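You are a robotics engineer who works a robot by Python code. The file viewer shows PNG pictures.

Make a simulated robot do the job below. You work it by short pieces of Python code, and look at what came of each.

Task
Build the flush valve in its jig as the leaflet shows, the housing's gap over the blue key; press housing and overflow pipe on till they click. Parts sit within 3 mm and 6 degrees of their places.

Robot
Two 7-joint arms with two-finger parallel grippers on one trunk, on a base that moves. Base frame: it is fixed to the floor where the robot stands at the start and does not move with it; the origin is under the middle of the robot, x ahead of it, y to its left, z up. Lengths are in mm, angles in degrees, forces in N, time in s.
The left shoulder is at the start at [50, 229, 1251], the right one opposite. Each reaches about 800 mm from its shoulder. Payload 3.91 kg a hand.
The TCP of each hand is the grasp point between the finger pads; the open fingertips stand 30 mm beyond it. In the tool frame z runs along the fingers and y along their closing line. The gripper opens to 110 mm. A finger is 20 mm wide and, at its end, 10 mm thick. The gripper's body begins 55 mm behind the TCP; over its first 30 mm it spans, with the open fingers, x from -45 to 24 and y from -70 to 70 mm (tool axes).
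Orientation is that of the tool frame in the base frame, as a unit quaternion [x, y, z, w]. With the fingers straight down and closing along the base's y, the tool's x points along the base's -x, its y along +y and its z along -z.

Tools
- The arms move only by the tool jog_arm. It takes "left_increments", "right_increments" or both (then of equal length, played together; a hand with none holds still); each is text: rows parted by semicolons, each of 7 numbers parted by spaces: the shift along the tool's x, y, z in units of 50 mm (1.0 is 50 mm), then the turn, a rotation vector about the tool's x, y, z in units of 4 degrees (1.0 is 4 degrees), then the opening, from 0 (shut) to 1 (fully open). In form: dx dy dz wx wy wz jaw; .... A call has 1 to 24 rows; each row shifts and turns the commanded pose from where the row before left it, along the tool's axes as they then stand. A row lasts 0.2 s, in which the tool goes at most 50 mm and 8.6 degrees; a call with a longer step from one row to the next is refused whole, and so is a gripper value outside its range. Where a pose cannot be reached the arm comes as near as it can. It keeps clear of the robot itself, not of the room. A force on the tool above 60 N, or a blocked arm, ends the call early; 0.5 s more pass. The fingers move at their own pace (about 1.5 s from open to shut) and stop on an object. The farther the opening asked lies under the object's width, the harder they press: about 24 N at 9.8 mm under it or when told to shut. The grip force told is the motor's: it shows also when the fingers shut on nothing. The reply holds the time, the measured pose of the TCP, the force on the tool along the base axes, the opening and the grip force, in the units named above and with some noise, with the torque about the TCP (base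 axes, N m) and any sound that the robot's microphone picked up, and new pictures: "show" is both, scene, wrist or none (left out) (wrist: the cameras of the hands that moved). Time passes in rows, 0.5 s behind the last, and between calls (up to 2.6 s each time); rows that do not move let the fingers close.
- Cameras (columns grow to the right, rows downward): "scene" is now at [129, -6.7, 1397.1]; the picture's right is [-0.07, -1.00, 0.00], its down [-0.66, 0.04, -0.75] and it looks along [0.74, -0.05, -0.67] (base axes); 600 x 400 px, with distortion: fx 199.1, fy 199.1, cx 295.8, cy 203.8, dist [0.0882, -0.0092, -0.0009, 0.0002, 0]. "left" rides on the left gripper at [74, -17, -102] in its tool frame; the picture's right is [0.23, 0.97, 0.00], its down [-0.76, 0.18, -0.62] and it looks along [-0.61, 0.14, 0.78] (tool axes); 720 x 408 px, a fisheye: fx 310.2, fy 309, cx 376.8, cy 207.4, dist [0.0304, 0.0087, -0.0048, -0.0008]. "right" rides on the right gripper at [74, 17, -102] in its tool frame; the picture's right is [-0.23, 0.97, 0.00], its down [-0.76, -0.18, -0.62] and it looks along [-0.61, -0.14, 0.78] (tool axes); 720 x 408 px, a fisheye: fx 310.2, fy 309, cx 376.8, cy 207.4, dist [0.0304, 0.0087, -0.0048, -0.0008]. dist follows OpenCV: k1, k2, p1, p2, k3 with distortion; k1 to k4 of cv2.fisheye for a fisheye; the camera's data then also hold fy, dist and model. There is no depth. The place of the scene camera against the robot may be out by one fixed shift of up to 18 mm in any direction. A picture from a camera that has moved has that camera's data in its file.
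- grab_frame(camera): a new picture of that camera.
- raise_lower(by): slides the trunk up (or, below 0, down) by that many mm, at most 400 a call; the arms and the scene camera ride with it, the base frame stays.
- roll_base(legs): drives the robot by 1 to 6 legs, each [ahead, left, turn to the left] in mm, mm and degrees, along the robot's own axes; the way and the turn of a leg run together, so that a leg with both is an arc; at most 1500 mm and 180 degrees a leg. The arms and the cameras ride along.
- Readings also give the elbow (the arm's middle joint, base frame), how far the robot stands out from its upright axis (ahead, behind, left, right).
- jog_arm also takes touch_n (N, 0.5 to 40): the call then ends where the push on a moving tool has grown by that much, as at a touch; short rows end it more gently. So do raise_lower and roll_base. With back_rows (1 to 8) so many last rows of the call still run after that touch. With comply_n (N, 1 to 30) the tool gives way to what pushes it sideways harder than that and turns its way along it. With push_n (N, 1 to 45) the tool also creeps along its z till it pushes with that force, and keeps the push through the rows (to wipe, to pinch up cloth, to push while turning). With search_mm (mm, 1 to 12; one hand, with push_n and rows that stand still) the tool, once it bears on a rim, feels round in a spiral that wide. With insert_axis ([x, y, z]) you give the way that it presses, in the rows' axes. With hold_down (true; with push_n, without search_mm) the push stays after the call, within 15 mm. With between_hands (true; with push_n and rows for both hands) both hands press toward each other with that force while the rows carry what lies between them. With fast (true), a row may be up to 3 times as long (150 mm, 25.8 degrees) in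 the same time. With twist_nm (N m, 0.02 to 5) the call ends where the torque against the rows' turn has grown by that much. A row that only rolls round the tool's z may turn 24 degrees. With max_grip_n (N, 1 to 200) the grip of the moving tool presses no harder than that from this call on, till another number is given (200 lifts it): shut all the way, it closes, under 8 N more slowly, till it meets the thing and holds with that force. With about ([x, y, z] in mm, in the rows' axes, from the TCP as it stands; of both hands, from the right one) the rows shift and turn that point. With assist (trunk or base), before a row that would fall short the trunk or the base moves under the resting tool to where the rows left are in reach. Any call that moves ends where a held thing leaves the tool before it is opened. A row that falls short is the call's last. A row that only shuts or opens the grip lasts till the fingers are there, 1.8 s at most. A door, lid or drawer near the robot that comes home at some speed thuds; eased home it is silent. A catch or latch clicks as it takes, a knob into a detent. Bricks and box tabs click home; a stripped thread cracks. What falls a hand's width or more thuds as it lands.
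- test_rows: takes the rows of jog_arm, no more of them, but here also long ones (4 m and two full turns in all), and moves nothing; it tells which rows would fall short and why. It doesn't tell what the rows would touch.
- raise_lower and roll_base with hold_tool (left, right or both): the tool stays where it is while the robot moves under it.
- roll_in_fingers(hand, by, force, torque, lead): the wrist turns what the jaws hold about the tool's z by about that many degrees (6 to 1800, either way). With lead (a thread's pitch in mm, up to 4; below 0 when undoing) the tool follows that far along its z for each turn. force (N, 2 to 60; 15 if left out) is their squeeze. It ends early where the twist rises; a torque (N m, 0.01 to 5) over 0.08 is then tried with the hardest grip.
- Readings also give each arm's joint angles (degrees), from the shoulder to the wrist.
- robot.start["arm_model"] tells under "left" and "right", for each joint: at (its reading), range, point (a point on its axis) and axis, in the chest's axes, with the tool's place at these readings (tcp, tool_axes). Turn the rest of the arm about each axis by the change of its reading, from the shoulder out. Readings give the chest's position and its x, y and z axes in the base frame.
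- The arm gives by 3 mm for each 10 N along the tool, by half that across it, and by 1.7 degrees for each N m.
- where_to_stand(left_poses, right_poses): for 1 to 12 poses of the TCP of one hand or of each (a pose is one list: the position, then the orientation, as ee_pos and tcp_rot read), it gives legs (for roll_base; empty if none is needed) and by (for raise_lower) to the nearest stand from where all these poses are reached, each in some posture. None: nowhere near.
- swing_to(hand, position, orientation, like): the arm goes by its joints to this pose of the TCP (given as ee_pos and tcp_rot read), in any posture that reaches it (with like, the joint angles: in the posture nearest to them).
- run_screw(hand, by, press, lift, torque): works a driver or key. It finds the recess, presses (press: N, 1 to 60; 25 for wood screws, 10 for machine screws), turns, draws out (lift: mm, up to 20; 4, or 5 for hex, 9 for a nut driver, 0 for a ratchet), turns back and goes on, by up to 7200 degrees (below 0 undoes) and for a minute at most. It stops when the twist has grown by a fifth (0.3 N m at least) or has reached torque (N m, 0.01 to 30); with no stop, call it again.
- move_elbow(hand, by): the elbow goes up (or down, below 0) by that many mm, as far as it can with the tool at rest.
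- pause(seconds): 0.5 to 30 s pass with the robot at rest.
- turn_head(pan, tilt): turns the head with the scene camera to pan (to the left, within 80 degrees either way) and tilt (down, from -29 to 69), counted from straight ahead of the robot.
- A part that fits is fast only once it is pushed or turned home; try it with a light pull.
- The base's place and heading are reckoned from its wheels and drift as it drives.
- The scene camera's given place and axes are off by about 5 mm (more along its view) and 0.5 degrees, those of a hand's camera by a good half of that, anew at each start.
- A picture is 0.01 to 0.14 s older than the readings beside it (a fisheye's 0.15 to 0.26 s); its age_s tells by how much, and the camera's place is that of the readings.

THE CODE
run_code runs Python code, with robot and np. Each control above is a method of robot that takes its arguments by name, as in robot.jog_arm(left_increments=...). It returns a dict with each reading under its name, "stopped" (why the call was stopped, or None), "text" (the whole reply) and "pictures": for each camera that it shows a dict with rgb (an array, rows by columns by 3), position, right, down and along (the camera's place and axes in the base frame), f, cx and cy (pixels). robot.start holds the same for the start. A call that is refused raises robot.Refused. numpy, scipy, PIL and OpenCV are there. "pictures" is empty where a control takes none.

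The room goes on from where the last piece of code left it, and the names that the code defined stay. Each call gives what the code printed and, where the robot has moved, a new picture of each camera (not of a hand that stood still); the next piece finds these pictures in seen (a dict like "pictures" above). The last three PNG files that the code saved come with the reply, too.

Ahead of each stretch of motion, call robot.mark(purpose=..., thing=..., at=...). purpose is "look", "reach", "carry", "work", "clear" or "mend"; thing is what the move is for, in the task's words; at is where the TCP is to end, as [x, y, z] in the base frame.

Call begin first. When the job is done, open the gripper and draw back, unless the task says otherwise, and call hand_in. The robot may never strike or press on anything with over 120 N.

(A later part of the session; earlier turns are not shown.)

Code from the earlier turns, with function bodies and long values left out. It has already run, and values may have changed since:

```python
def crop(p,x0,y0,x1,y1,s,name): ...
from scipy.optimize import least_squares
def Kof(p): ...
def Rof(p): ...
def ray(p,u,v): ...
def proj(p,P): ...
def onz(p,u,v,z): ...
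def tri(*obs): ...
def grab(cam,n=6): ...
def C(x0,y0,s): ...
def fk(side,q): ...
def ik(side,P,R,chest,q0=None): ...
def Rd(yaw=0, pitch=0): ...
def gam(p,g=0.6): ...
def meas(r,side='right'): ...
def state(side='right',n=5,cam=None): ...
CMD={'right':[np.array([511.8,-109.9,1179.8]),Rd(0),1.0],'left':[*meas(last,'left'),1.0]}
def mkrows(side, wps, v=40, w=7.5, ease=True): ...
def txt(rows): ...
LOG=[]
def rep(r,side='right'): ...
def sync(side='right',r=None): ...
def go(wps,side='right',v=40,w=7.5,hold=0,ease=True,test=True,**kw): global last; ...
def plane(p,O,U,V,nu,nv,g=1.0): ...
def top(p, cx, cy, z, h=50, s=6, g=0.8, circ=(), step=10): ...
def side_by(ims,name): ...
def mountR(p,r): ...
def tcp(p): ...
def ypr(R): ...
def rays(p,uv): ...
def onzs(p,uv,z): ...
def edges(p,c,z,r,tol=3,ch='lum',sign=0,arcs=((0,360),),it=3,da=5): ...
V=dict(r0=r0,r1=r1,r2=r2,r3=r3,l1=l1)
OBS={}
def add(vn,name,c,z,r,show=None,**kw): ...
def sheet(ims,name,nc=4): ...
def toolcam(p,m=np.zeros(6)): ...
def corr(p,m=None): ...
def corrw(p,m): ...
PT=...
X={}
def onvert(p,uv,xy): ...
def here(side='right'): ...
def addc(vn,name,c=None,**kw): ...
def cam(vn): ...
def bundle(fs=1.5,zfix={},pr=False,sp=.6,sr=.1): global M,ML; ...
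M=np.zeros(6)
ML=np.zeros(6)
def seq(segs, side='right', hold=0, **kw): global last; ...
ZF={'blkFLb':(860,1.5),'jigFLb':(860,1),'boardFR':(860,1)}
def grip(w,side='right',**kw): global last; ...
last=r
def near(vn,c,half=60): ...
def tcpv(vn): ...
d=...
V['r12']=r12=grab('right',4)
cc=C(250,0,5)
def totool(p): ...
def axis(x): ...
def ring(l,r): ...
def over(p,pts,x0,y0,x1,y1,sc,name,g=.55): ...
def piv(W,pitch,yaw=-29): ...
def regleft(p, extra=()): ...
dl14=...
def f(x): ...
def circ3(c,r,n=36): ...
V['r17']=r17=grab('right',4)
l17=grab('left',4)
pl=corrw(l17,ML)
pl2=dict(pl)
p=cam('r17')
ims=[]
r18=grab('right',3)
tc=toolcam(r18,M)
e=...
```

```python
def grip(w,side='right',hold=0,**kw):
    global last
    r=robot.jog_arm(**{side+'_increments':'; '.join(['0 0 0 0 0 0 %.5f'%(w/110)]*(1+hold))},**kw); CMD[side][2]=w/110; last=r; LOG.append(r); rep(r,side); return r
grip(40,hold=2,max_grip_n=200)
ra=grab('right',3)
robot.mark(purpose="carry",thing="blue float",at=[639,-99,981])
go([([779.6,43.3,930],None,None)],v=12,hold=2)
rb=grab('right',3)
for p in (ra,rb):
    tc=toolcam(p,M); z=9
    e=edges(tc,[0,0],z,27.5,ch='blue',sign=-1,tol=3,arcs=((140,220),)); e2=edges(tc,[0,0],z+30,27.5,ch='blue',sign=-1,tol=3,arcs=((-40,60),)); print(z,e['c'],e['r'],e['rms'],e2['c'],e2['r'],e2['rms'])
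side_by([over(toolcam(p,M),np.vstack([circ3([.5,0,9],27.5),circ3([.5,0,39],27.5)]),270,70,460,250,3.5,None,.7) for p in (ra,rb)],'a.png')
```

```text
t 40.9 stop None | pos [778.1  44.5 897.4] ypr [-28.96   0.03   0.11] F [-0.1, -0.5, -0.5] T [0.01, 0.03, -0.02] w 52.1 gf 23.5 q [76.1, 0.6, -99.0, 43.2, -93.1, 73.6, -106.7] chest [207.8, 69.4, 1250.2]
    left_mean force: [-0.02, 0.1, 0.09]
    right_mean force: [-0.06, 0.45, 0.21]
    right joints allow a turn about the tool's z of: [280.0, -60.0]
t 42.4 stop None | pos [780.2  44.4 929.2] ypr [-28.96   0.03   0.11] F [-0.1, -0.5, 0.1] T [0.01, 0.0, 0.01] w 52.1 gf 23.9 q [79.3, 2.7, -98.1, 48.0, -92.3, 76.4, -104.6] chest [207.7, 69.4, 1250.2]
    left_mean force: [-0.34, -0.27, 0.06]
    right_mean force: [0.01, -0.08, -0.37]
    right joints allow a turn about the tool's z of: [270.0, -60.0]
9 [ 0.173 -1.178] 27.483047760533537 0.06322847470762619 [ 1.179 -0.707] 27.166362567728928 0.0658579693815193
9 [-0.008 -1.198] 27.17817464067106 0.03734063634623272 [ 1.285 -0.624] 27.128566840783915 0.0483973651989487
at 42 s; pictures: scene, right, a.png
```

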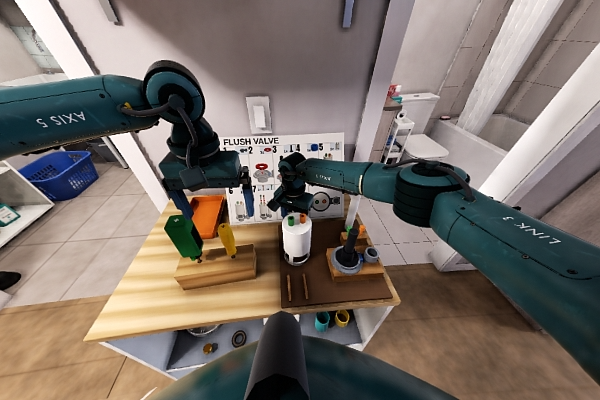

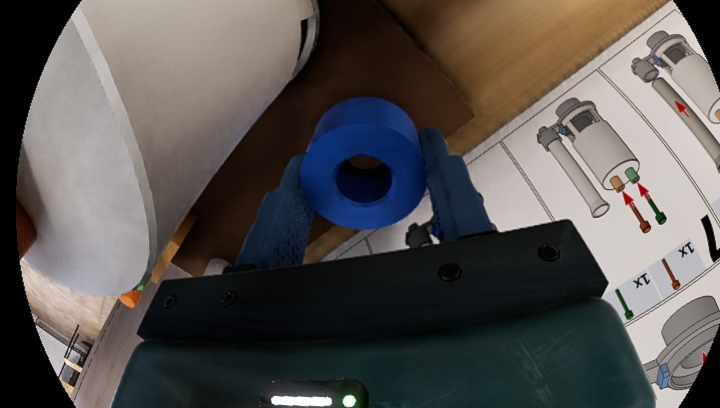

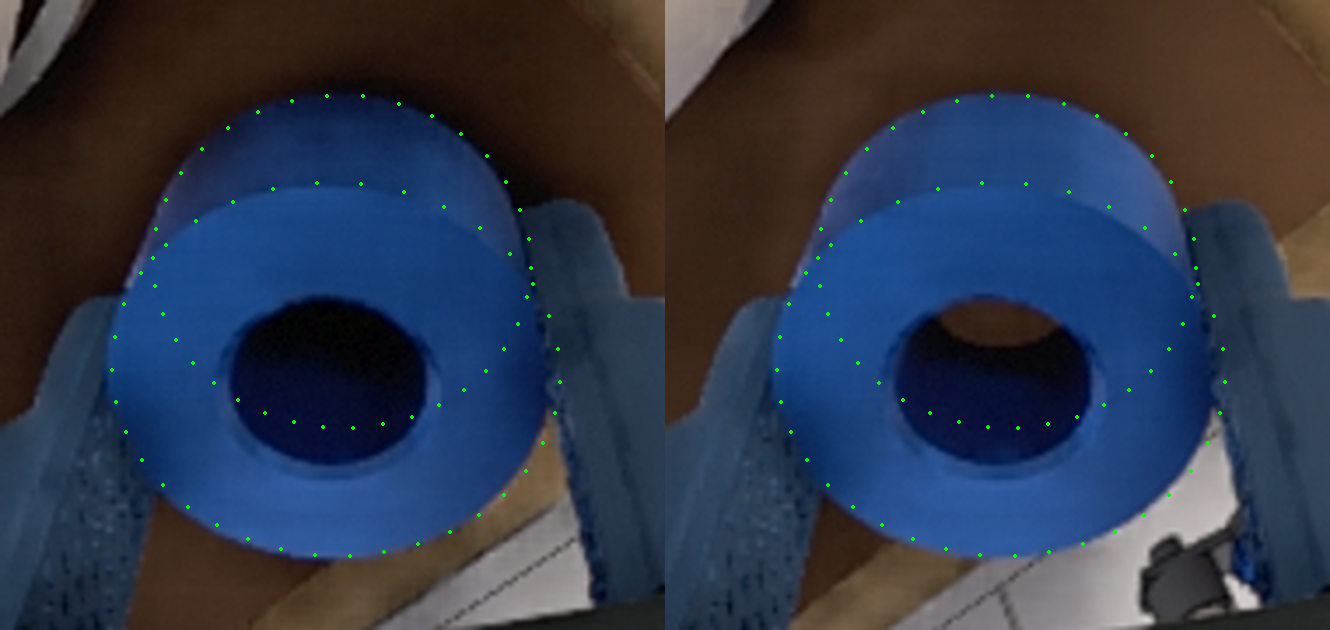

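```python
go([([779.6,43.3,1035],None,None),([755,12,1085],None,None),([660,-80,1085],None,None),([640,-98.6,1066],None,None)],v=30,hold=2)
here()
V['r19']=r19=grab('right',5); l19=grab('left',4)
tc=toolcam(r19,M)
e=edges(tc,[0,0],8,27,ch='blue',sign=-1,tol=3,arcs=((140,220),)); e2=edges(tc,[0,0],40,27,ch='blue',sign=-1,tol=3,arcs=((-40,60),)); print(e['c'],e['r'],e['rms'],e2['c'],e2['r'],e2['rms'])
Z=1066.5
e=edges(tc,[0,0],Z-897,44,ch='cool',sign=-1,arcs=((-70,-15),(25,80))); print('flange',e['c'],e['r'],e['rms'])
over(tc,np.vstack([circ3([0,0,Z-907],29.4),circ3([0,0,Z-942],15),circ3([0,0,Z-942],11)]),300,10,440,130,9,'a.png',.45)
pl=corrw(l19,ML);pl2=dict(pl); pl2['cx']=pl['cx']+dl14[0]; pl2['cy']=pl['cy']+dl14[1]
over(pl2,np.vstack([circ3([638.9,-97.9,908],35.5),circ3([638.9,-99,1026],27),circ3([638.9,-99,1015.5],9.3)]),10,0,190,130,7,'b.png')
```

```text
t 45.5 stop None | pos [ 639.   -98.7 1065.3] ypr [-28.96   0.03   0.11] F [0.2, -0.1, -0.2] T [0.0, 0.04, 0.01] w 52.1 gf 24.3 q [94.2, 44.5, -94.2, 109.5, -87.6, 87.6, -86.0] chest [207.8, 69.4, 1250.3]
    left_mean force: [-0.24, 0.02, 0.13]
    right_mean force: [-0.33, -0.04, -0.46]
    right joints allow a turn about the tool's z of: [260.0, -80.0]
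tcp(cam) [ 639.59  -96.95 1066.1 ] [-29.02   0.2    0.15] cmd [ 640.   -98.6 1066. ] [-29.   0.   0.]
[ 1.202 -0.833] 27.44655683717017 0.06112227870908029 [ 1.244 -0.655] 26.949346988587422 0.06519070937050728
flange [-0.233 -0.818] 43.84678267278922 0.155735380351318
at 46 s; pictures: scene, right, a.png, b.png
```

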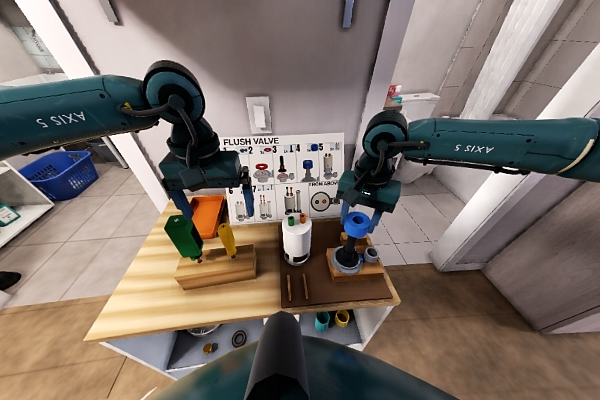

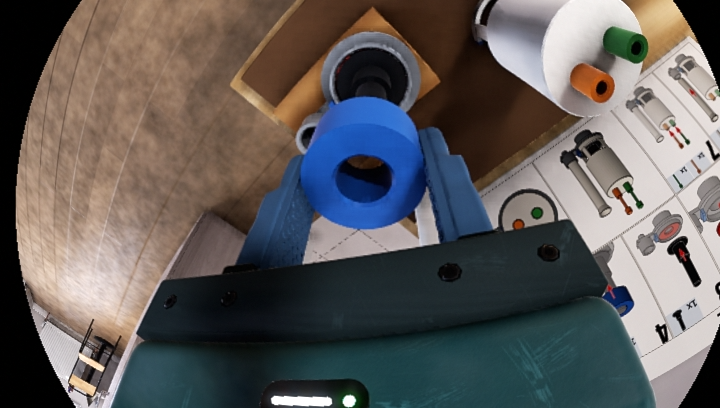

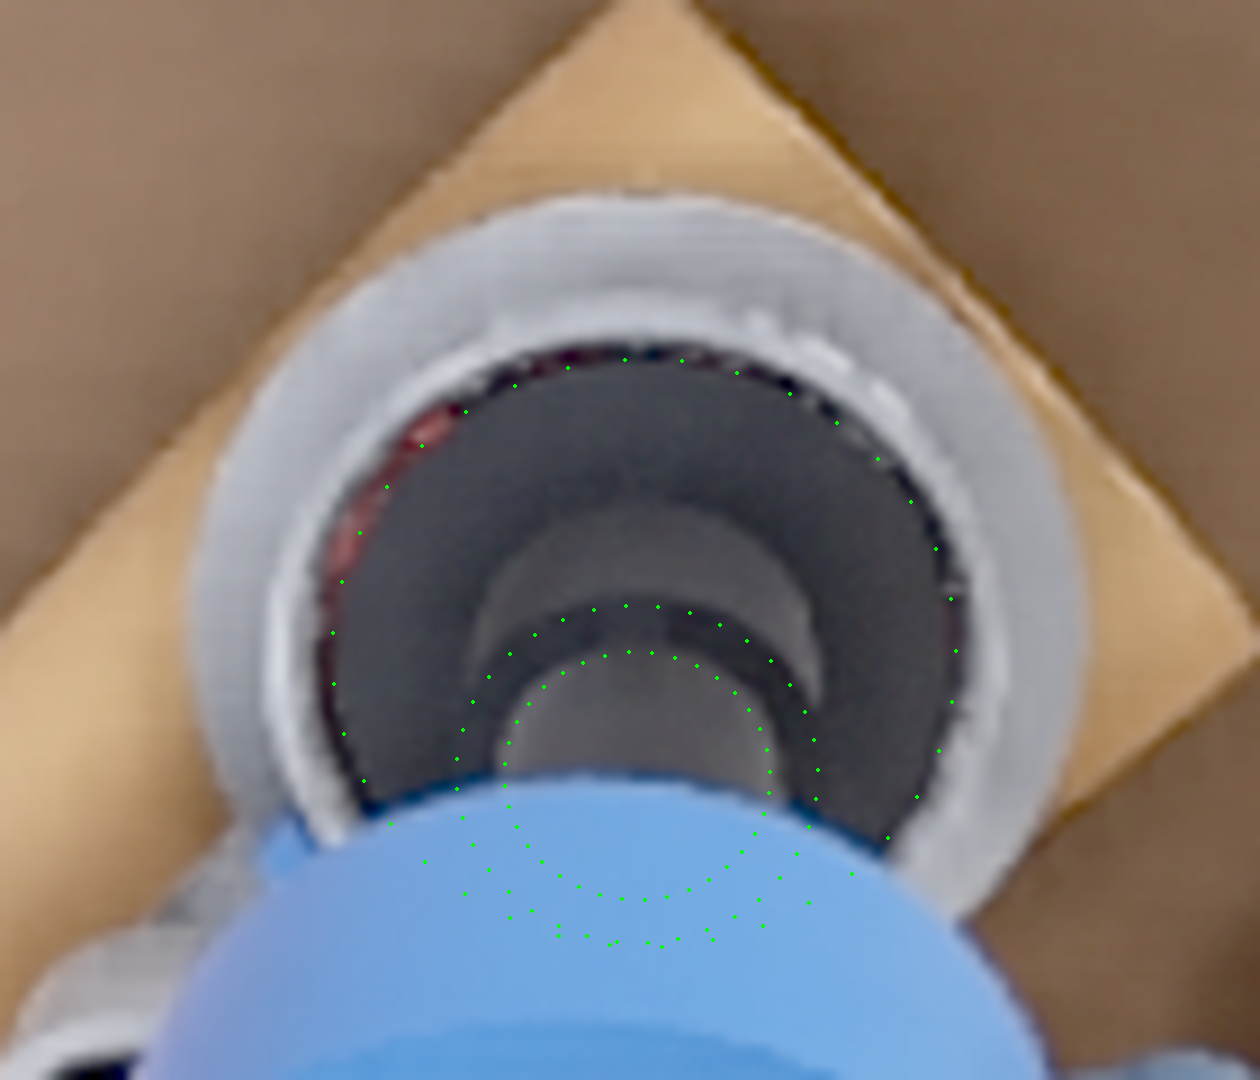

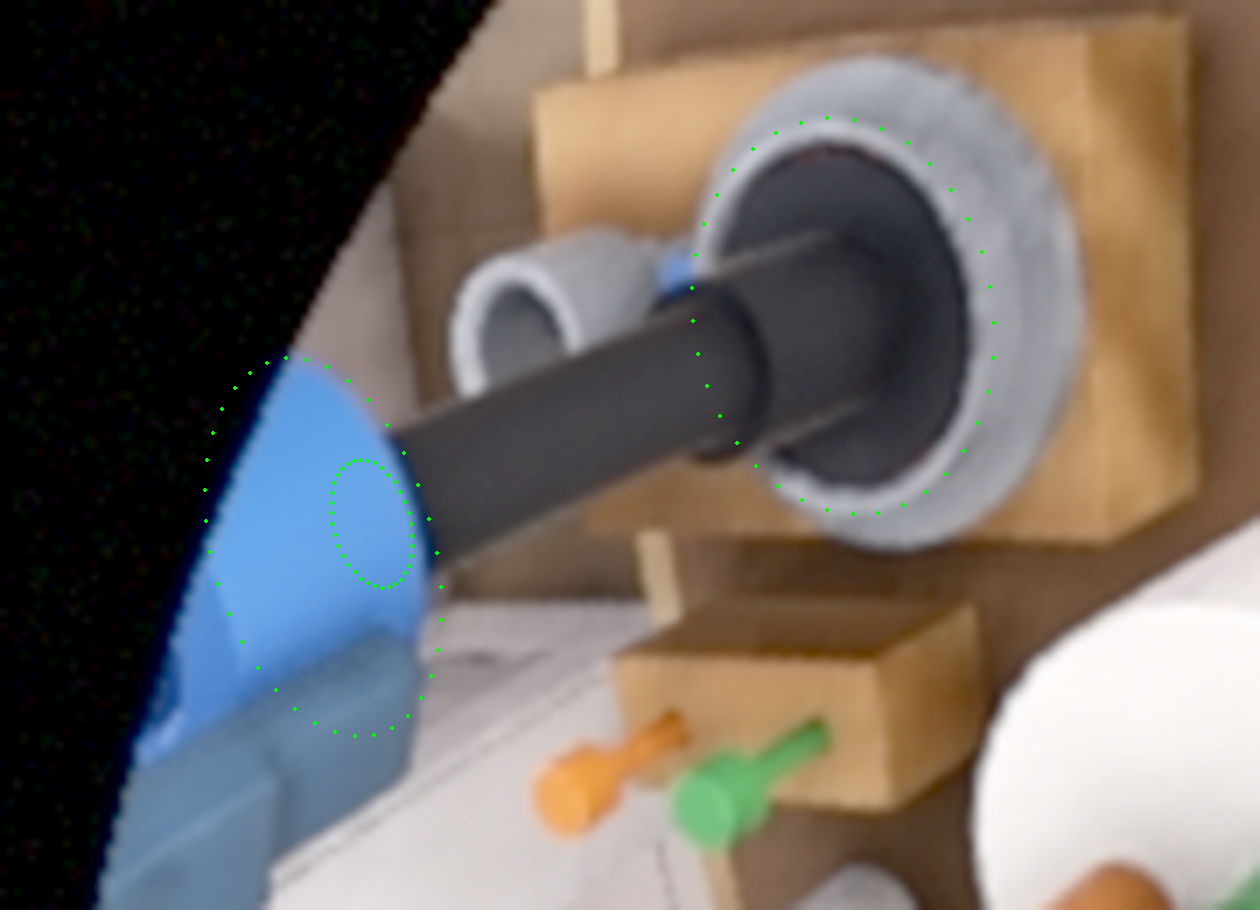

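```python
seq([([640.7,-98.4,1058],None,None,4),([640.7,-98.4,986],None,None,6),([640.7,-98.4,976],None,None,1.0)],touch_n=2.5)
here()
r20=grab('right',4); l20=grab('left',4)
crop(gam(r20,.6),230,20,520,280,4,'a.png')
crop(gam(l20,.6),10,0,190,130,7,'b.png')
```

```text
Traceback (most recent call last):
  File "code51", line 2, in <module>
    seq([([640.7,-98.4,1058],None,None,4),([640.7,-98.4,986],None,None,6),([640.7,-98.4,976],None,None,1.0)],touch_n=2.5)
    ~~~^^^^^^^^^^^^^^^^^^^^^^^^^^^^^^^^^^^^^^^^^^^^^^^^^^^^^^^^^^^^^^^^^^^^^^^^^^^^^^^^^^^^^^^^^^^^^^^^^^^^^^^^^^^^^^^^^^
  File "code21", line 9, in seq
    try: r=robot.jog_arm(**{side+'_increments':txt(rows)},**kw)
           ~~~~~~~~~~~~~^^^^^^^^^^^^^^^^^^^^^^^^^^^^^^^^^^^^^^^
Refused: the rows must be a list of 1 to 24 entries
at 46 s; pictures: none, as the robot has not moved
```

```python
seq([([640.7,-98.4,1058],None,None,4.2),([640.7,-98.4,986],None,None,9),([640.7,-98.4,976],None,None,1.0)],touch_n=2.5)
here()
r20=grab('right',4); l20=grab('left',4)
crop(gam(r20,.6),230,20,520,280,4,'a.png')
crop(gam(l20,.6),10,0,190,130,7,'b.png')
```

```text
t 50.6 stop stopped in row 17 (right hand): the force on the tool changed by as much as was asked; the commanded pose now lies on the row's line, as far along as the tool got | pos [639.7 -97.1 980.6] ypr [-28.96   0.03   0.11] F [0.2, -0.4, 0.6] T [-0.01, -0.02, -0.03] w 52.1 gf 24.3 q [85.2, 43.1, -98.7, 107.3, -97.1, 79.5, -85.9] chest [207.7, 69.4, 1250.3]
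    right joints allow a turn about the tool's z of: [260.0, -80.0]
    stopped in row 17 (right hand): the force on the tool changed by as much as was asked; the commanded pose now lies on the row's line, as far along as the tool got
tcp(cam) [639.48 -97.29 981.52] [-29.07   0.03   0.13] cmd [640.7 -98.4 976. ] [-29.   0.   0.]
at 51 s; pictures: scene, right, a.png, b.png
```

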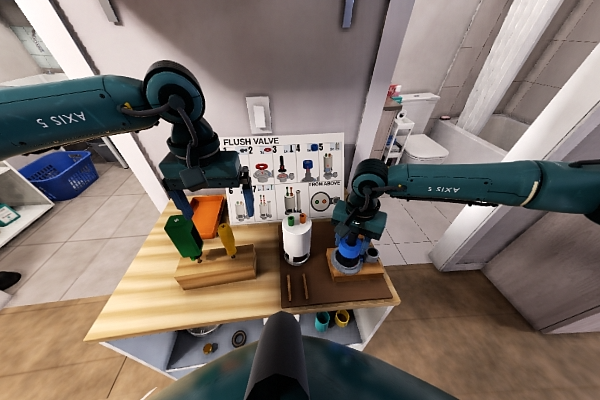

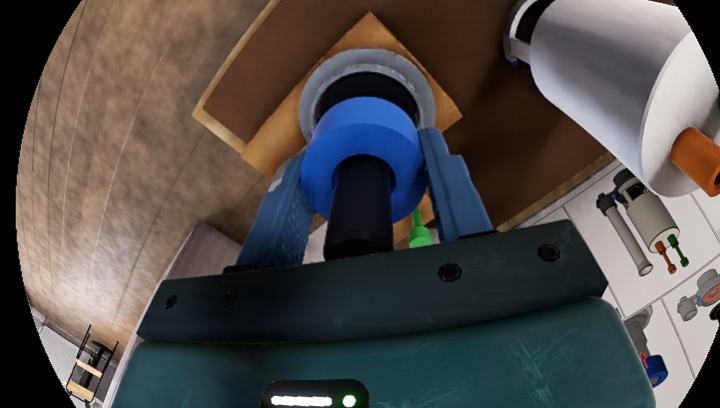

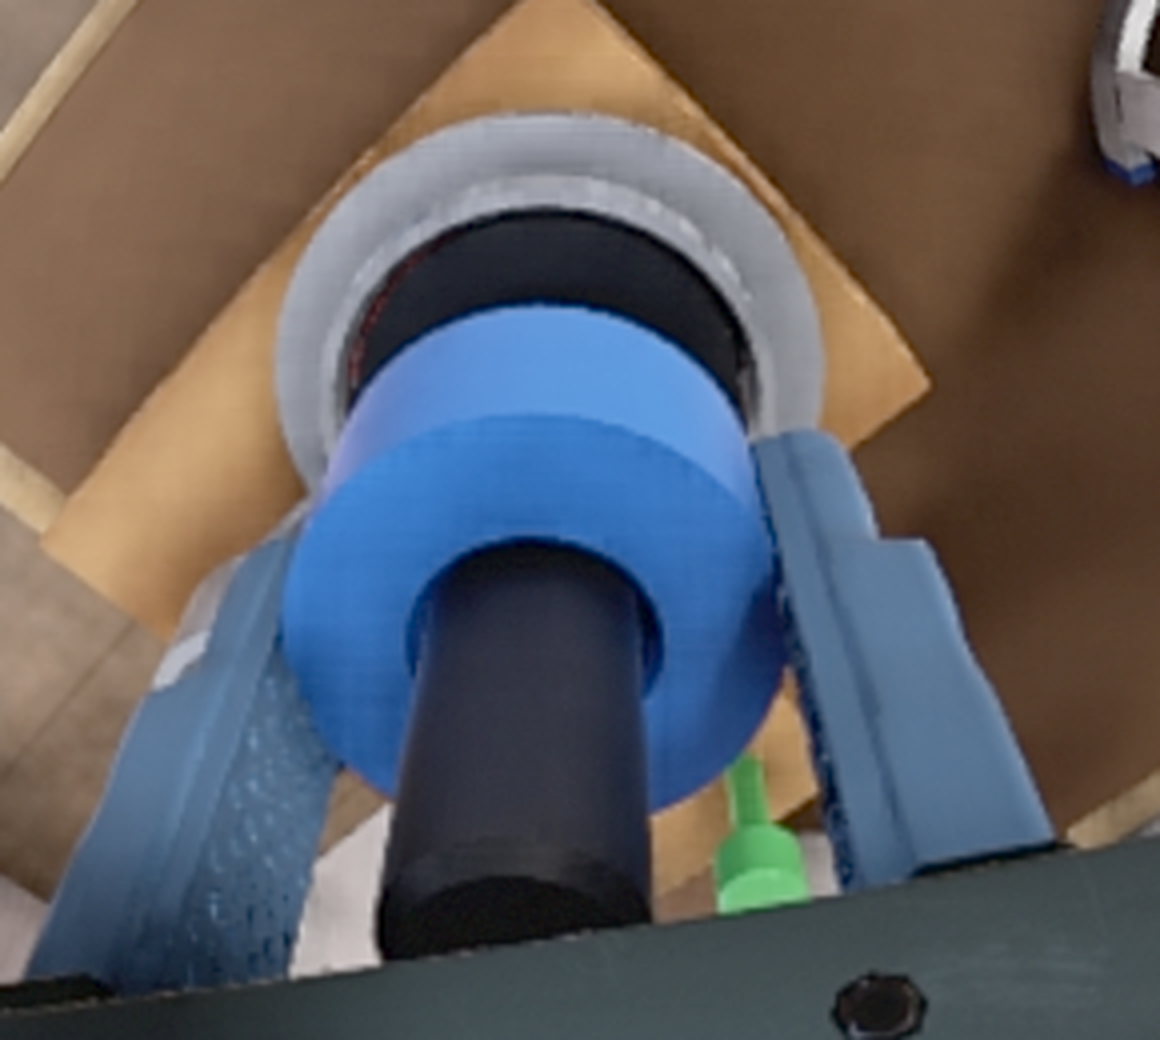

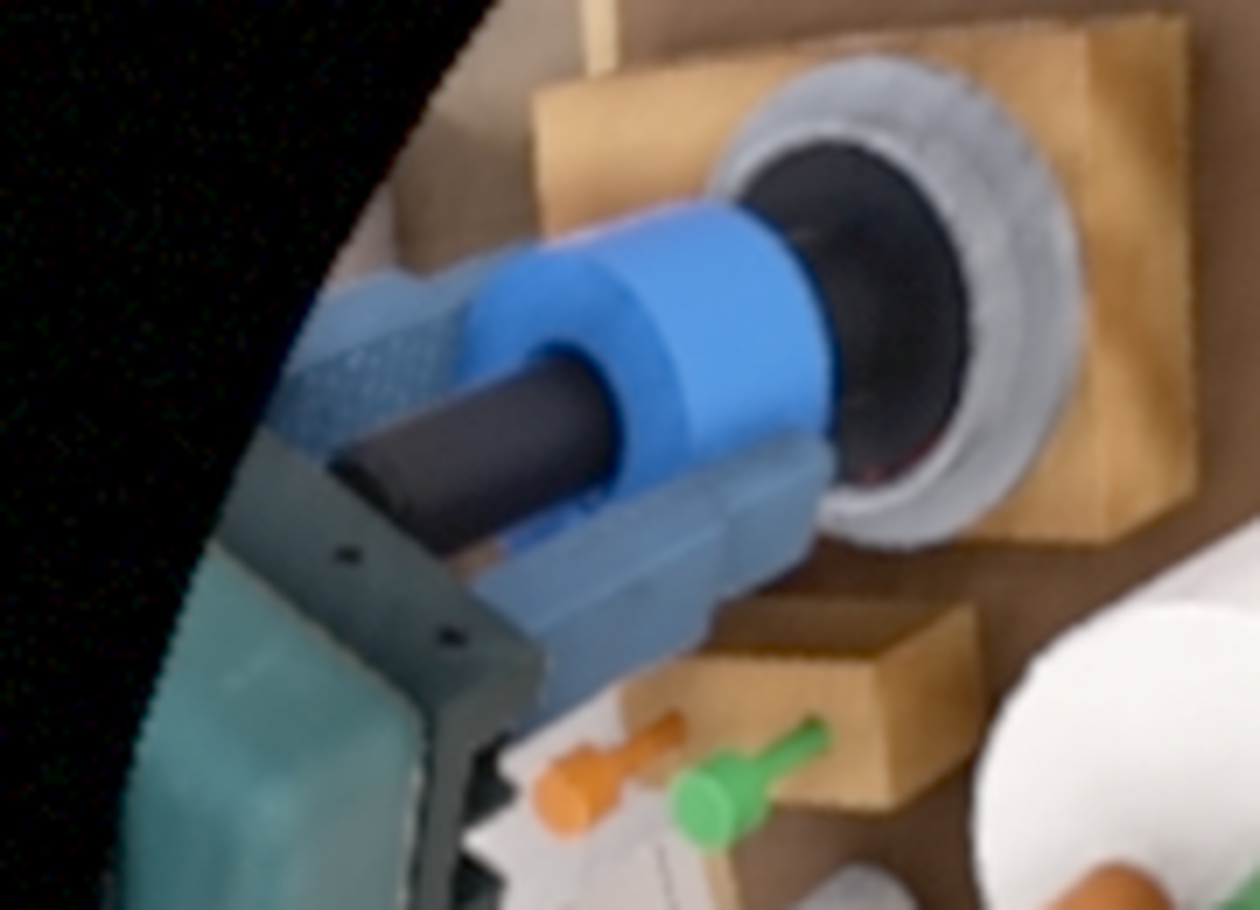

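```python
CMD['right'][0]=np.array([639.9,-97.8,980.8])
robot.mark(purpose="clear",thing="blue float",at=[640,-98,1050])
grip(72)
robot.mark(purpose="reach",thing="housing",at=[688,38,980])
go([([640,-98,1045],None,92),([652,-62,1078],None,100),([682,20,1078],None,100),([688,38,1050],None,100)],v=38,hold=2)
here()
V['r21']=r21=grab('right',5); l21=grab('left',4)
crop(gam(r21,.9),200,20,520,280,4,'a.png')
side_by([top(cam(v),688,38,866,55,6,g=.6,circ=[(688,38,41)]) for v in ('r4','r5')],'b.png')
```

```text
t 51.4 stop None | pos [639.7 -97.1 980.6] ypr [-28.96   0.03   0.11] F [-0.3, -0.6, 0.2] T [-0.01, 0.0, 0.01] w 71.8 gf 0.2 q [85.2, 43.1, -98.7, 107.3, -97.1, 79.5, -85.9] chest [207.7, 69.4, 1250.3]
    left_mean force: [-0.07, 0.22, -0.06]
    right_mean force: [0.09, -0.06, -0.29]
    right joints allow a turn about the tool's z of: [260.0, -80.0]
t 53.5 stop None | pos [ 688.5   38.  1049.8] ypr [-28.96   0.03   0.11] F [0.1, -0.5, 0.3] T [-0.02, -0.01, -0.04] w 99.7 gf 0.2 q [91.2, 17.5, -93.8, 86.2, -88.6, 86.6, -82.2] chest [208.6, 69.8, 1251.4]
    left_mean force: [-0.02, -0.08, -0.16]
    right_mean force: [0.13, 0.59, 0.03]
    right joints allow a turn about the tool's z of: [250.0, -90.0]
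tcp(cam) [ 686.85   39.08 1050.11] [-29.03   0.07   0.  ] cmd [ 688.   38. 1050.] [-29.   0.   0.]
at 54 s; pictures: scene, right, a.png, b.png
```

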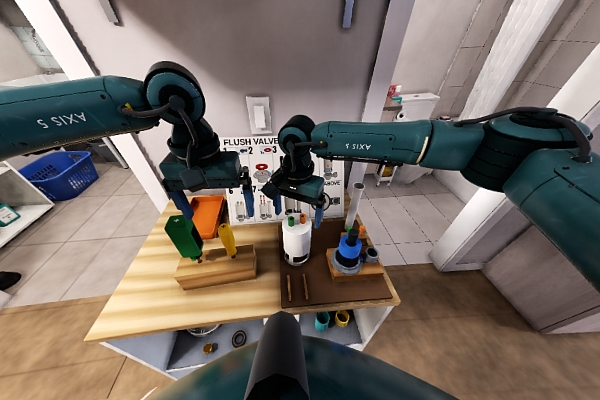

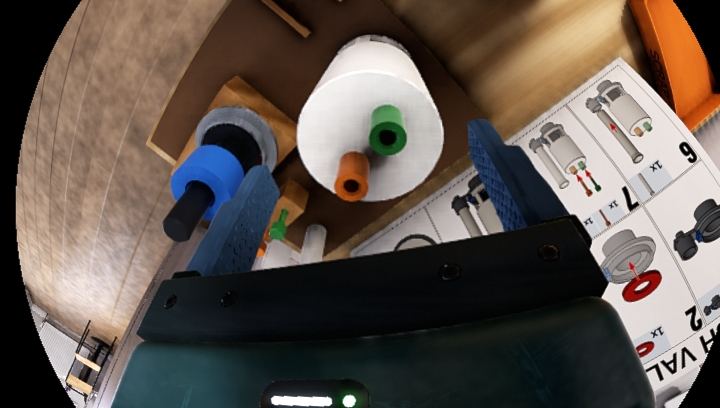

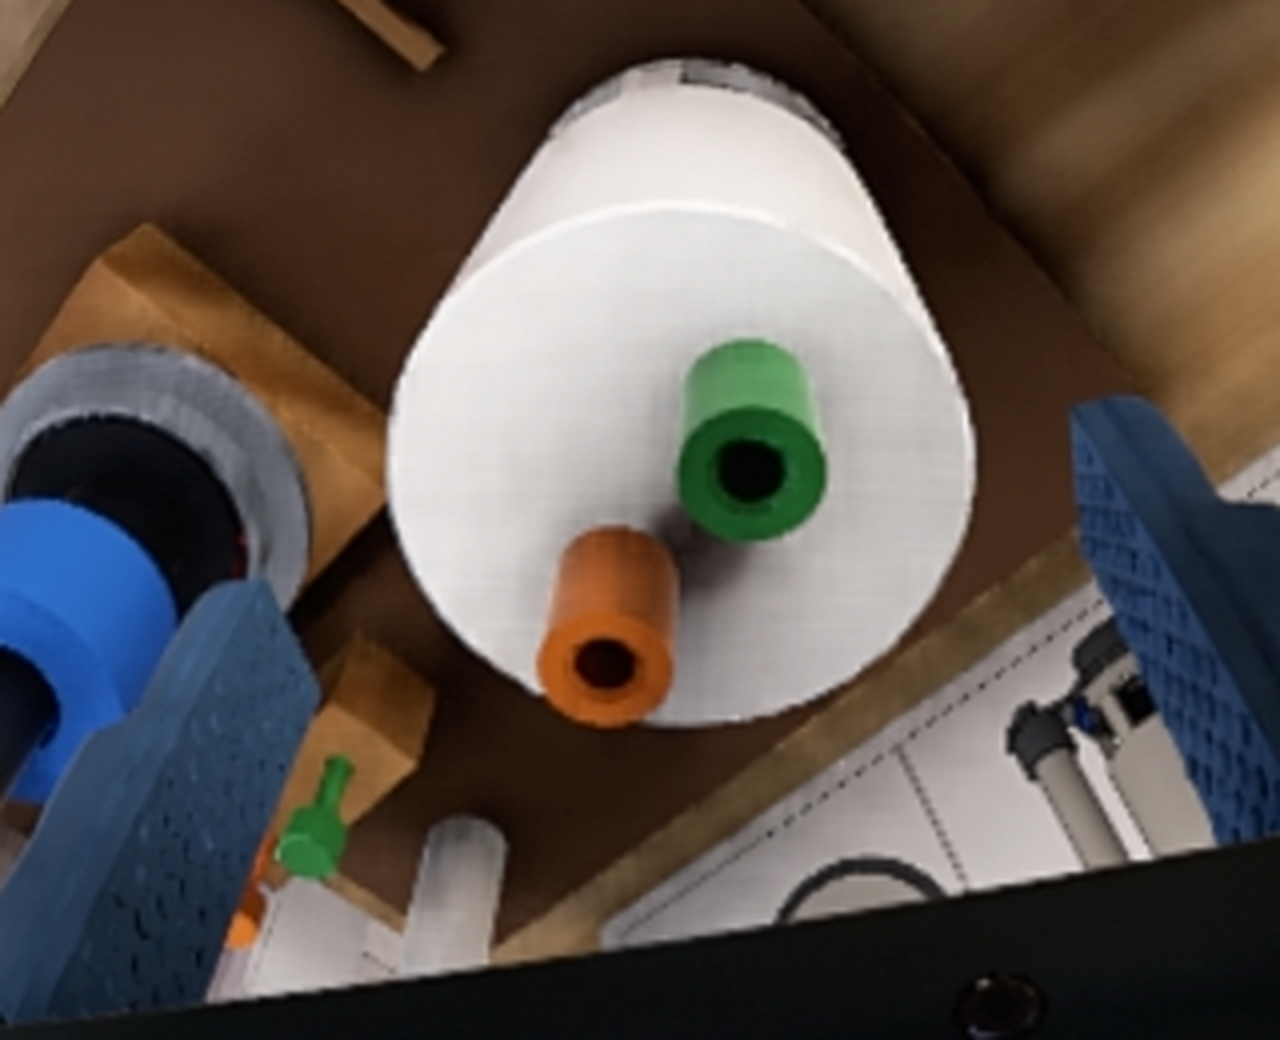

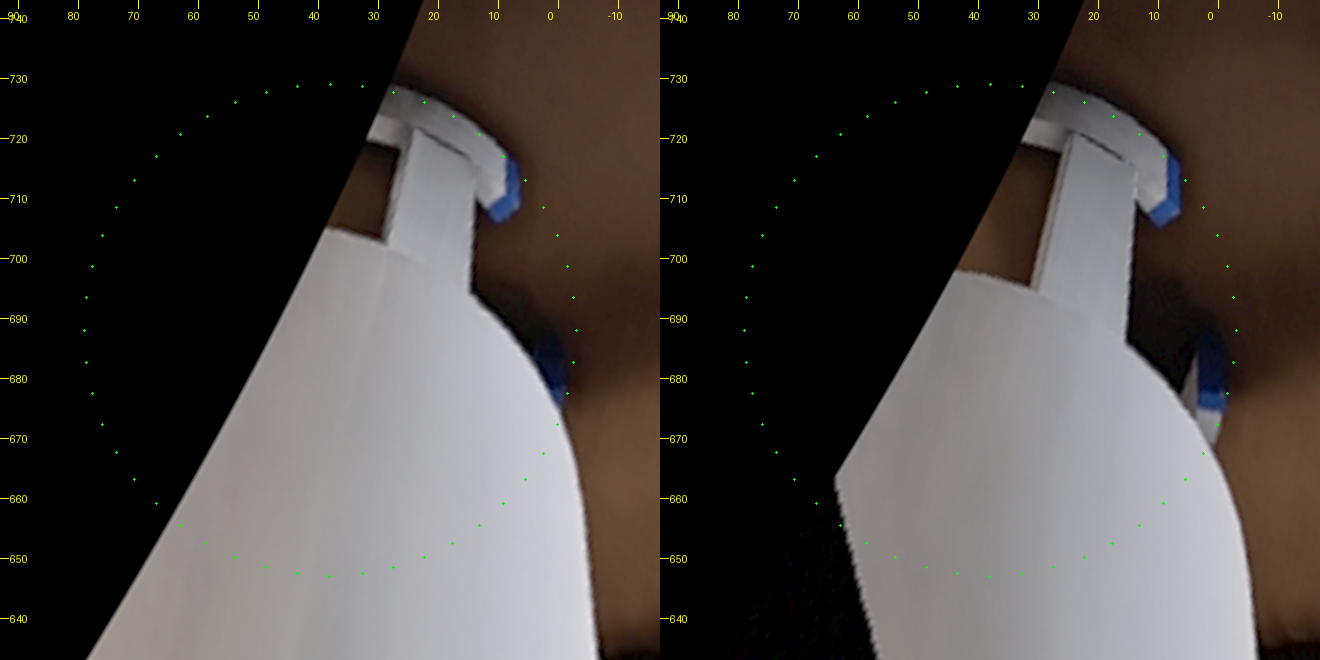

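```python
ims=[addc('r21','h_top',[688,38,1005,39],sign=-1,tol=3,arcs=((-135,-95),(-55,45))),
addc('r21','osock',[692.2,22.2,1026,8.3],ch='orange',sign=-1,tol=2,arcs=((-130,40),)),
addc('r21','gsock',[684,54,1026,8.3],ch='green',sign=-1,tol=2,arcs=((-125,45),)),
addc('r19','h_top',[688,38,1005,39],sign=-1,tol=3,arcs=((-20,20),(85,130))),
addc('r19','osock',[692.2,22.2,1026,8.3],ch='orange',sign=-1,tol=2,arcs=((-55,115),)),
addc('r19','gsock',[684,54,1026,8.3],ch='green',sign=-1,tol=2,arcs=((-40,125),)),
addc('r19','fl_b',ch='cool',sign=-1,arcs=((70,125),(165,220)),tol=2),
addc('r12','fl_b',ch='cool',sign=-1,arcs=((50,125),(175,230)),tol=2),
addc('r12','seal2_o',ch='red',sign=-1,arcs=((-10,100),),tol=2),
addc('r21','fl_b',ch='cool',sign=-1,arcs=((35,100),),tol=2)]
c21=C(200,20,4); PT['r21','grod']=c21(308,857); PT['r21','blkFL']=c21(420,765); PT['r12','jigFL']=cc(1008,496)
sheet(ims,'a.png')
bundle(zfix=ZF,pr=1,sp=.9)
for vn in ('r12','r17','r19','r21'):
    p=cam(vn); c=[]
    for n in ('osock','gsock'):
        Q=onzs(p,OBS[vn,n]['uv'],X[n][2]*0+(X['osock'][2]+X['gsock'][2])/2); c.append(least_squares(lambda x:np.hypot(Q[:,0]-x[0],Q[:,1]-x[1])-8.4,X[n][:2]).x)
    d=c[0]-c[1]; print(vn,np.degrees(np.arctan2(d[0],-d[1])),np.linalg.norm(d),(c[0]+c[1])/2)
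d=X['sock_i']-X['seat']; print('key',np.degrees(np.arctan2(d[0],-d[1])), tcpv('r21')[0])
side_by([top(cam(v),639.5,-135,908,30,10,g=.7,circ=[(*X['seat'][:2],35.5)]) for v in ('r9','r2')],'b.png')
```

```text
r21 h_top [687.092  39.826] 38.5 0.18 (28, 28)
r21 osock [691.636  23.869] 8.22 0.09 (34, 34)
r21 gsock [683.435  54.948] 8.26 0.06 (34, 34)
r19 h_top [686.249  38.384] 38.63 0.22 (15, 17)
r19 osock [691.52   24.095] 8.24 0.04 (34, 34)
r19 gsock [683.777  54.793] 8.09 0.06 (33, 33)
r19 fl_b [638.839 -96.923] 43.6 0.14 (22, 22)
r12 fl_b [639.283 -98.035] 43.63 0.1 (25, 26)
Traceback (most recent call last):
  File "code54", line 10, in <module>
    addc('r12','seal2_o',ch='red',sign=-1,arcs=((-10,100),),tol=2),
    ~~~~^^^^^^^^^^^^^^^^^^^^^^^^^^^^^^^^^^^^^^^^^^^^^^^^^^^^^^^^^^
  File "code19", line 4, in addc
    p=corr(V[vn]) if vn[0]=='r' else corrw(V[vn],ML); c=X[name] if c is None else c
                                                        ~^^^^^^
KeyError: 'seal2_o'
at 54 s; pictures: none, as the robot has not moved
```

```python
ims=[addc('r12','seal2_o',[639,-98,903,30],ch='red',sign=-1,arcs=((-10,100),),tol=2),
addc('r21','fl_b',ch='cool',sign=-1,arcs=((35,100),),tol=2)]
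c21=C(200,20,4); PT['r21','grod']=c21(308,857); PT['r21','blkFL']=c21(420,765); PT['r12','jigFL']=cc(1008,496)
bundle(zfix=ZF,pr=1,sp=.9)
for vn in ('r12','r17','r19','r21'):
    p=cam(vn); c=[]
    for n in ('osock','gsock'):
        Q=onzs(p,OBS[vn,n]['uv'],X[n][2]*0+(X['osock'][2]+X['gsock'][2])/2); c.append(least_squares(lambda x:np.hypot(Q[:,0]-x[0],Q[:,1]-x[1])-8.3,X[n][:2]).x)
    d=c[0]-c[1]; print(vn,np.degrees(np.arctan2(d[0],-d[1])),np.linalg.norm(d),(c[0]+c[1])/2)
d=X['sock_i']-X['seat']; print('key',np.degrees(np.arctan2(d[0],-d[1])), tcpv('r21')[0])
side_by([top(cam(v),639.5,-135,908,30,10,g=.7,circ=[(*X['seat'][:2],35.5)]) for v in ('r9','r2')],'b.png')
```

```text
r12 seal2_o [639.674 -98.739] 30.22 0.08 (22, 22)
r21 fl_b [637.973 -94.587] 43.28 0.07 (13, 13)
M [-2.192  4.197  0.65  -0.048 -0.223 -0.17 ] [0.667 0.592 0.983 0.101 0.102 0.159]
ML [-0.515  0.656  0.156  0.307 -0.269 -0.389] cost 137.21581963122688
fl_b [638.93 -97.56 896.37  44.1 ] [0.6 0.6 1. ]
float_o [775.42  44.75 895.37  26.75] [1.  0.7 1.6]
gsock [ 683.46   54.08 1027.15    8.26] [0.7 0.7 1. ]
h_top [ 687.4    38.69 1004.44   39.01] [0.7 0.7 1. ]
osock [ 691.42   23.48 1026.9     8.5 ] [0.7 0.6 1. ]
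seal2_i [639.95 -99.26 900.55  13.42] [0.8 1.  1.7]
seal2_o [639.76 -98.82 901.07  30.62] [0.6 0.8 1.5]
seal_i [772.37 -62.02 865.99  13.11] [0.6 0.6 0.9]
seal_o [772.38 -62.03 866.05  29.99] [0.6 0.6 0.9]
seat [638.81 -97.17 898.79  19.61] [0.6 0.6 0.9]
sock_i [ 640.71 -164.47  921.71   13.15] [0.6 0.6 0.9]
blkFL [ 738.53 -106.66  895.54]
blkFLb [ 737.2  -108.48  861.46]
blkNL [ 708.73 -107.54  895.4 ]
boardFR [ 825.29 -189.85  859.05]
grod [ 723.97 -124.04  932.47]
jigFL [681.97 -51.36 892.27]
jigFLb [680.68 -52.26 859.83]
orod [ 725.05 -164.16  930.33]
stemtop [600.5  -15.81 973.33]
r1 [-0.12  0.05  0.36  0.06 -0.04 -0.03]
r10 [-0.11  0.34  0.23 -0.05 -0.06  0.01]
r12 [-0.27  0.31  1.15  0.04  0.01 -0.07]
r17 [-0.71 -0.23 -0.25  0.08  0.01 -0.01]
r19 [-0.03 -0.72  0.45 -0.04 -0.06 -0.08]
r2 [ 0.19 -0.81 -1.33 -0.09  0.09 -0.03]
r21 [ 0.55 -1.15 -0.08 -0.09  0.06  0.14]
r3 [ 0.33  0.3   0.25  0.03 -0.    0.  ]
r4 [-0.81  0.68 -0.24  0.05  0.03  0.05]
r5 [ 0.14  0.6   0.28  0.01 -0.01 -0.  ]
r7 [ 0.12 -0.85 -0.59  0.01 -0.02 -0.04]
r8 [ 0.25  0.68  0.21  0.03 -0.01  0.04]
r9 [ 0.39  0.36 -0.23  0.02 -0.01  0.01]
('r8', 'fl_b') [0.51 0.13]; ('r3', 'jigFL') [-0.62 -0.26]; ('l1', 'jigFL') [ 0.95 -0.04]; ('r3', 'blkNL') [ 0.13 -1.05]; ('r2', 'grod') [0.08 0.61]; ('l1', 'grod') [-1.11  0.02]; ('r1', 'orod') [-0.01 -0.61]; ('r1', 'stemtop') [1.44 0.44]; ('r4', 'blkFL') [0.5  0.73]; ('r4', 'jigFL') [-0.11 -0.52]; ('r21', 'blkFL') [-0.02 -0.71]; ('r12', 'jigFL') [-0.08  1.1 ]; (10, -41, 30) [ 2.31 -0.21]; (-10, -41, 30) [1.72 1.13]; (10, 41, 30) [-0.63 -0.58]
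r12 14.238300392507634 31.67279817953743 [687.468  38.836]
r17 14.447434171130443 31.54489344342875 [687.284  38.704]
r19 14.322808543046227 31.634438934448635 [687.503  38.776]
r21 14.908617960711783 31.869992674714474 [687.41   38.775]
key 1.6118349183713763 [ 687.411   37.896 1050.059]
at 54 s; pictures: b.png
```

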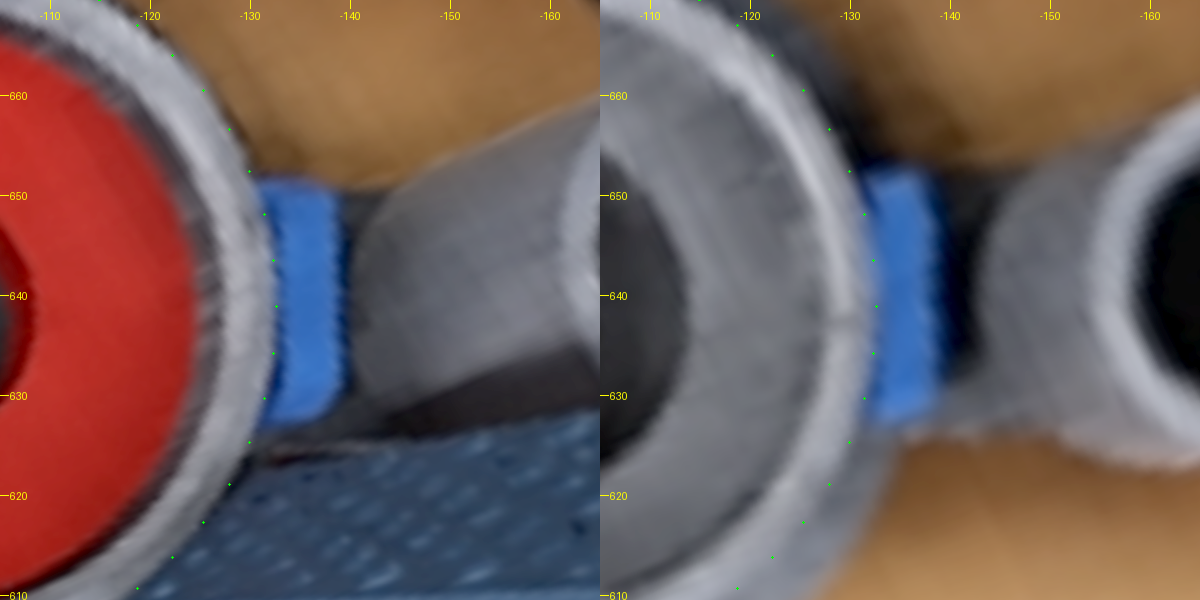

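```python
go([([688.3,39.2,980],None,96)],v=22,hold=1)
ra=grab('right',3)
grip(62,hold=2)
rb=grab('right',3)
robot.mark(purpose="carry",thing="housing",at=[639,-98,1017])
go([([688.3,39.2,1010],None,None)],v=12,hold=2)
rc=grab('right',3)
side_by([over(toolcam(p,M),np.vstack([circ3([0,-.5,120],40.5),circ3([0,-.5,-24.5],39)]),250,10,480,270,2,None,.9) for p in (ra,rb,rc)],'a.png')
```

```text
t 54.9 stop None | pos [688.2  39.  980.2] ypr [-28.96   0.03   0.11] F [0.4, 0.0, 0.6] T [-0.05, -0.03, 0.01] w 96.8 gf 0.0 q [84.8, 16.7, -97.6, 84.2, -94.1, 80.4, -82.7] chest [208.7, 69.6, 1251.4]
    right joints allow a turn about the tool's z of: [250.0, -80.0]
t 56.1 stop None | pos [688.3  39.2 980.2] ypr [-28.96   0.03   0.11] F [0.1, -0.2, 0.3] T [0.05, -0.02, 0.01] w 78.8 gf 23.8 q [84.8, 16.7, -97.6, 84.2, -94.1, 80.4, -82.7] chest [208.7, 69.7, 1251.4]
    left_mean force: [-0.22, 0.07, -0.1]
    right_mean force: [0.2, 0.26, 0.27]
    right joints allow a turn about the tool's z of: [250.0, -80.0]
t 57.4 stop None | pos [ 688.4   39.4 1009.3] ypr [-28.96   0.03   0.11] F [0.0, -0.4, -0.3] T [0.01, -0.02, 0.02] w 78.8 gf 24.2 q [87.5, 17.2, -95.8, 85.4, -91.9, 83.2, -82.4] chest [208.7, 69.7, 1251.4]
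    left_mean force: [-0.09, 0.04, -0.15]
    right_mean force: [0.01, -0.26, -0.94]
    right joints allow a turn about the tool's z of: [250.0, -90.0]
at 57 s; pictures: scene, right, a.png
```

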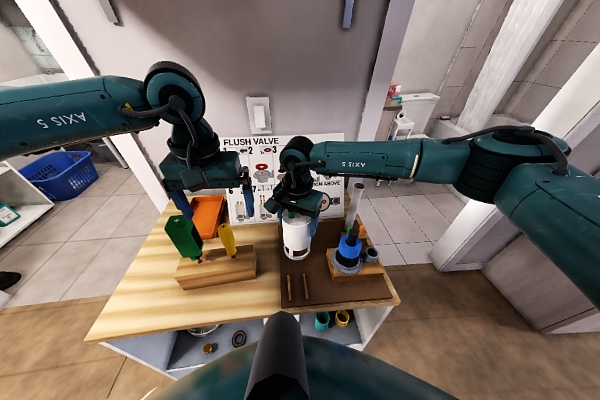

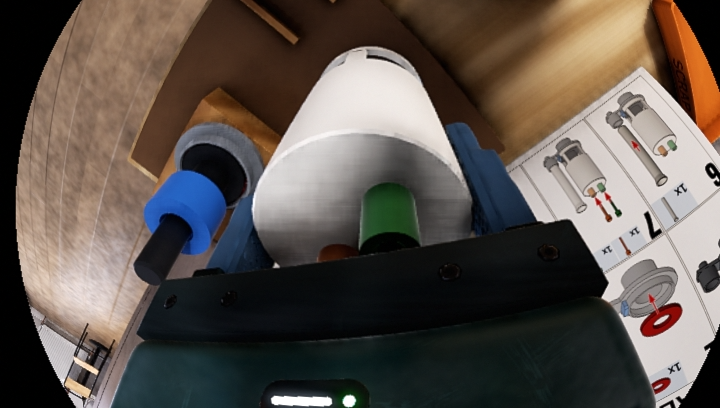

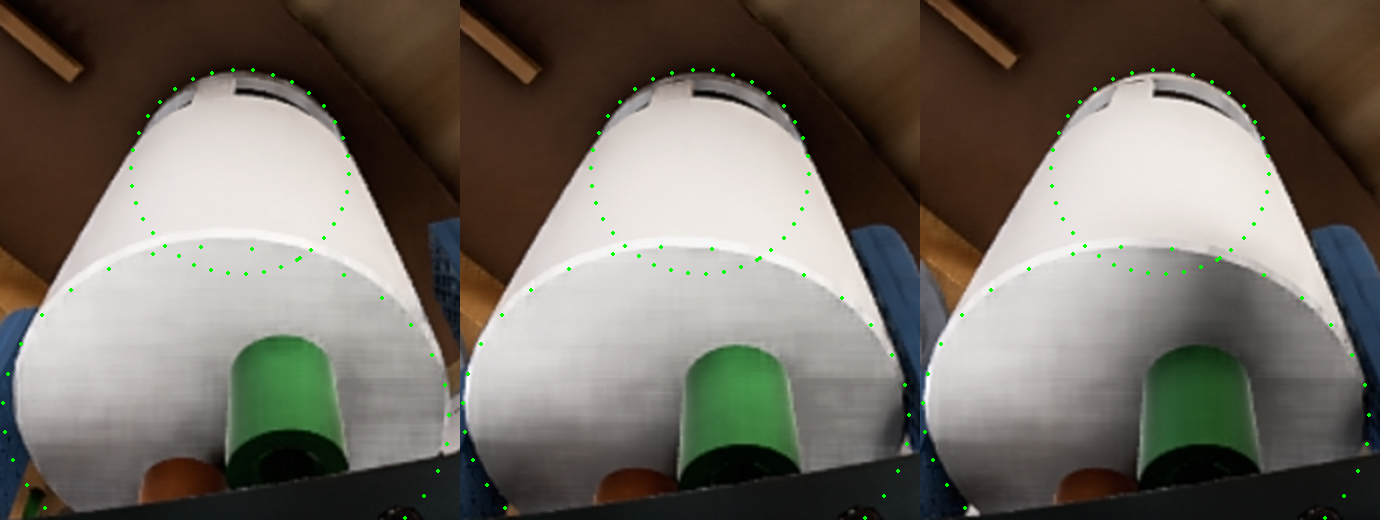

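```python
go([([680,14,1090],Rd(-32),None),([662,-35,1160],Rd(-37),None),([643,-88,1162],Rd(-41.5),None),([639.2,-97.3,1145],Rd(-42.1),None),([639.2,-97.3,1115],Rd(-42.1),None)],v=28,hold=4)
here()
V['r22']=r22=grab('right',5); l22=grab('left',4)
tc=toolcam(r22,M)
e=edges(tc,[0,0],120,40.3,sign=-1,tol=2,arcs=((-35,70),)); print('skirt',e['c'],e['r'],e['rms'])
e=edges(tc,[0,0],1115-896.4,44,ch='cool',sign=-1,tol=2,arcs=((-35,70),)); print('flange',e['c'],e['r'],e['rms'])
over(tc,np.vstack([circ3([0,-.5,120],40.3),circ3([0,-.5,1115-896.4],44)]),290,0,450,130,8,'a.png',.9)
crop(gam(l22,.8),10,0,190,150,6,'b.png')
```

```text
t 60.7 stop None | pos [ 637.3  -96.7 1115.6] ypr [-41.94   0.04   0.11] F [0.0, -1.4, -0.7] T [-0.01, 0.0, 0.03] w 78.5 gf 23.9 q [97.9, 44.0, -89.6, 108.7, -82.8, 93.6, -73.0] chest [208.3, 71.9, 1249.9]
    left_mean force: [0.01, 0.07, -0.11]
    right_mean force: [-0.06, -0.09, -0.93]
    right joints allow a turn about the tool's z of: [250.0, -100.0]
tcp(cam) [ 637.72  -96.72 1115.61] [-41.99   0.04   0.12] cmd [ 639.2  -97.3 1115. ] [-42.1   0.    0. ]
skirt [ 0.284 -0.193] 39.08201171704058 0.05729886231874043
flange [-1.086 -1.202] 43.55369268934094 0.07150004607765982
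at 61 s; pictures: scene, right, a.png, b.png
```

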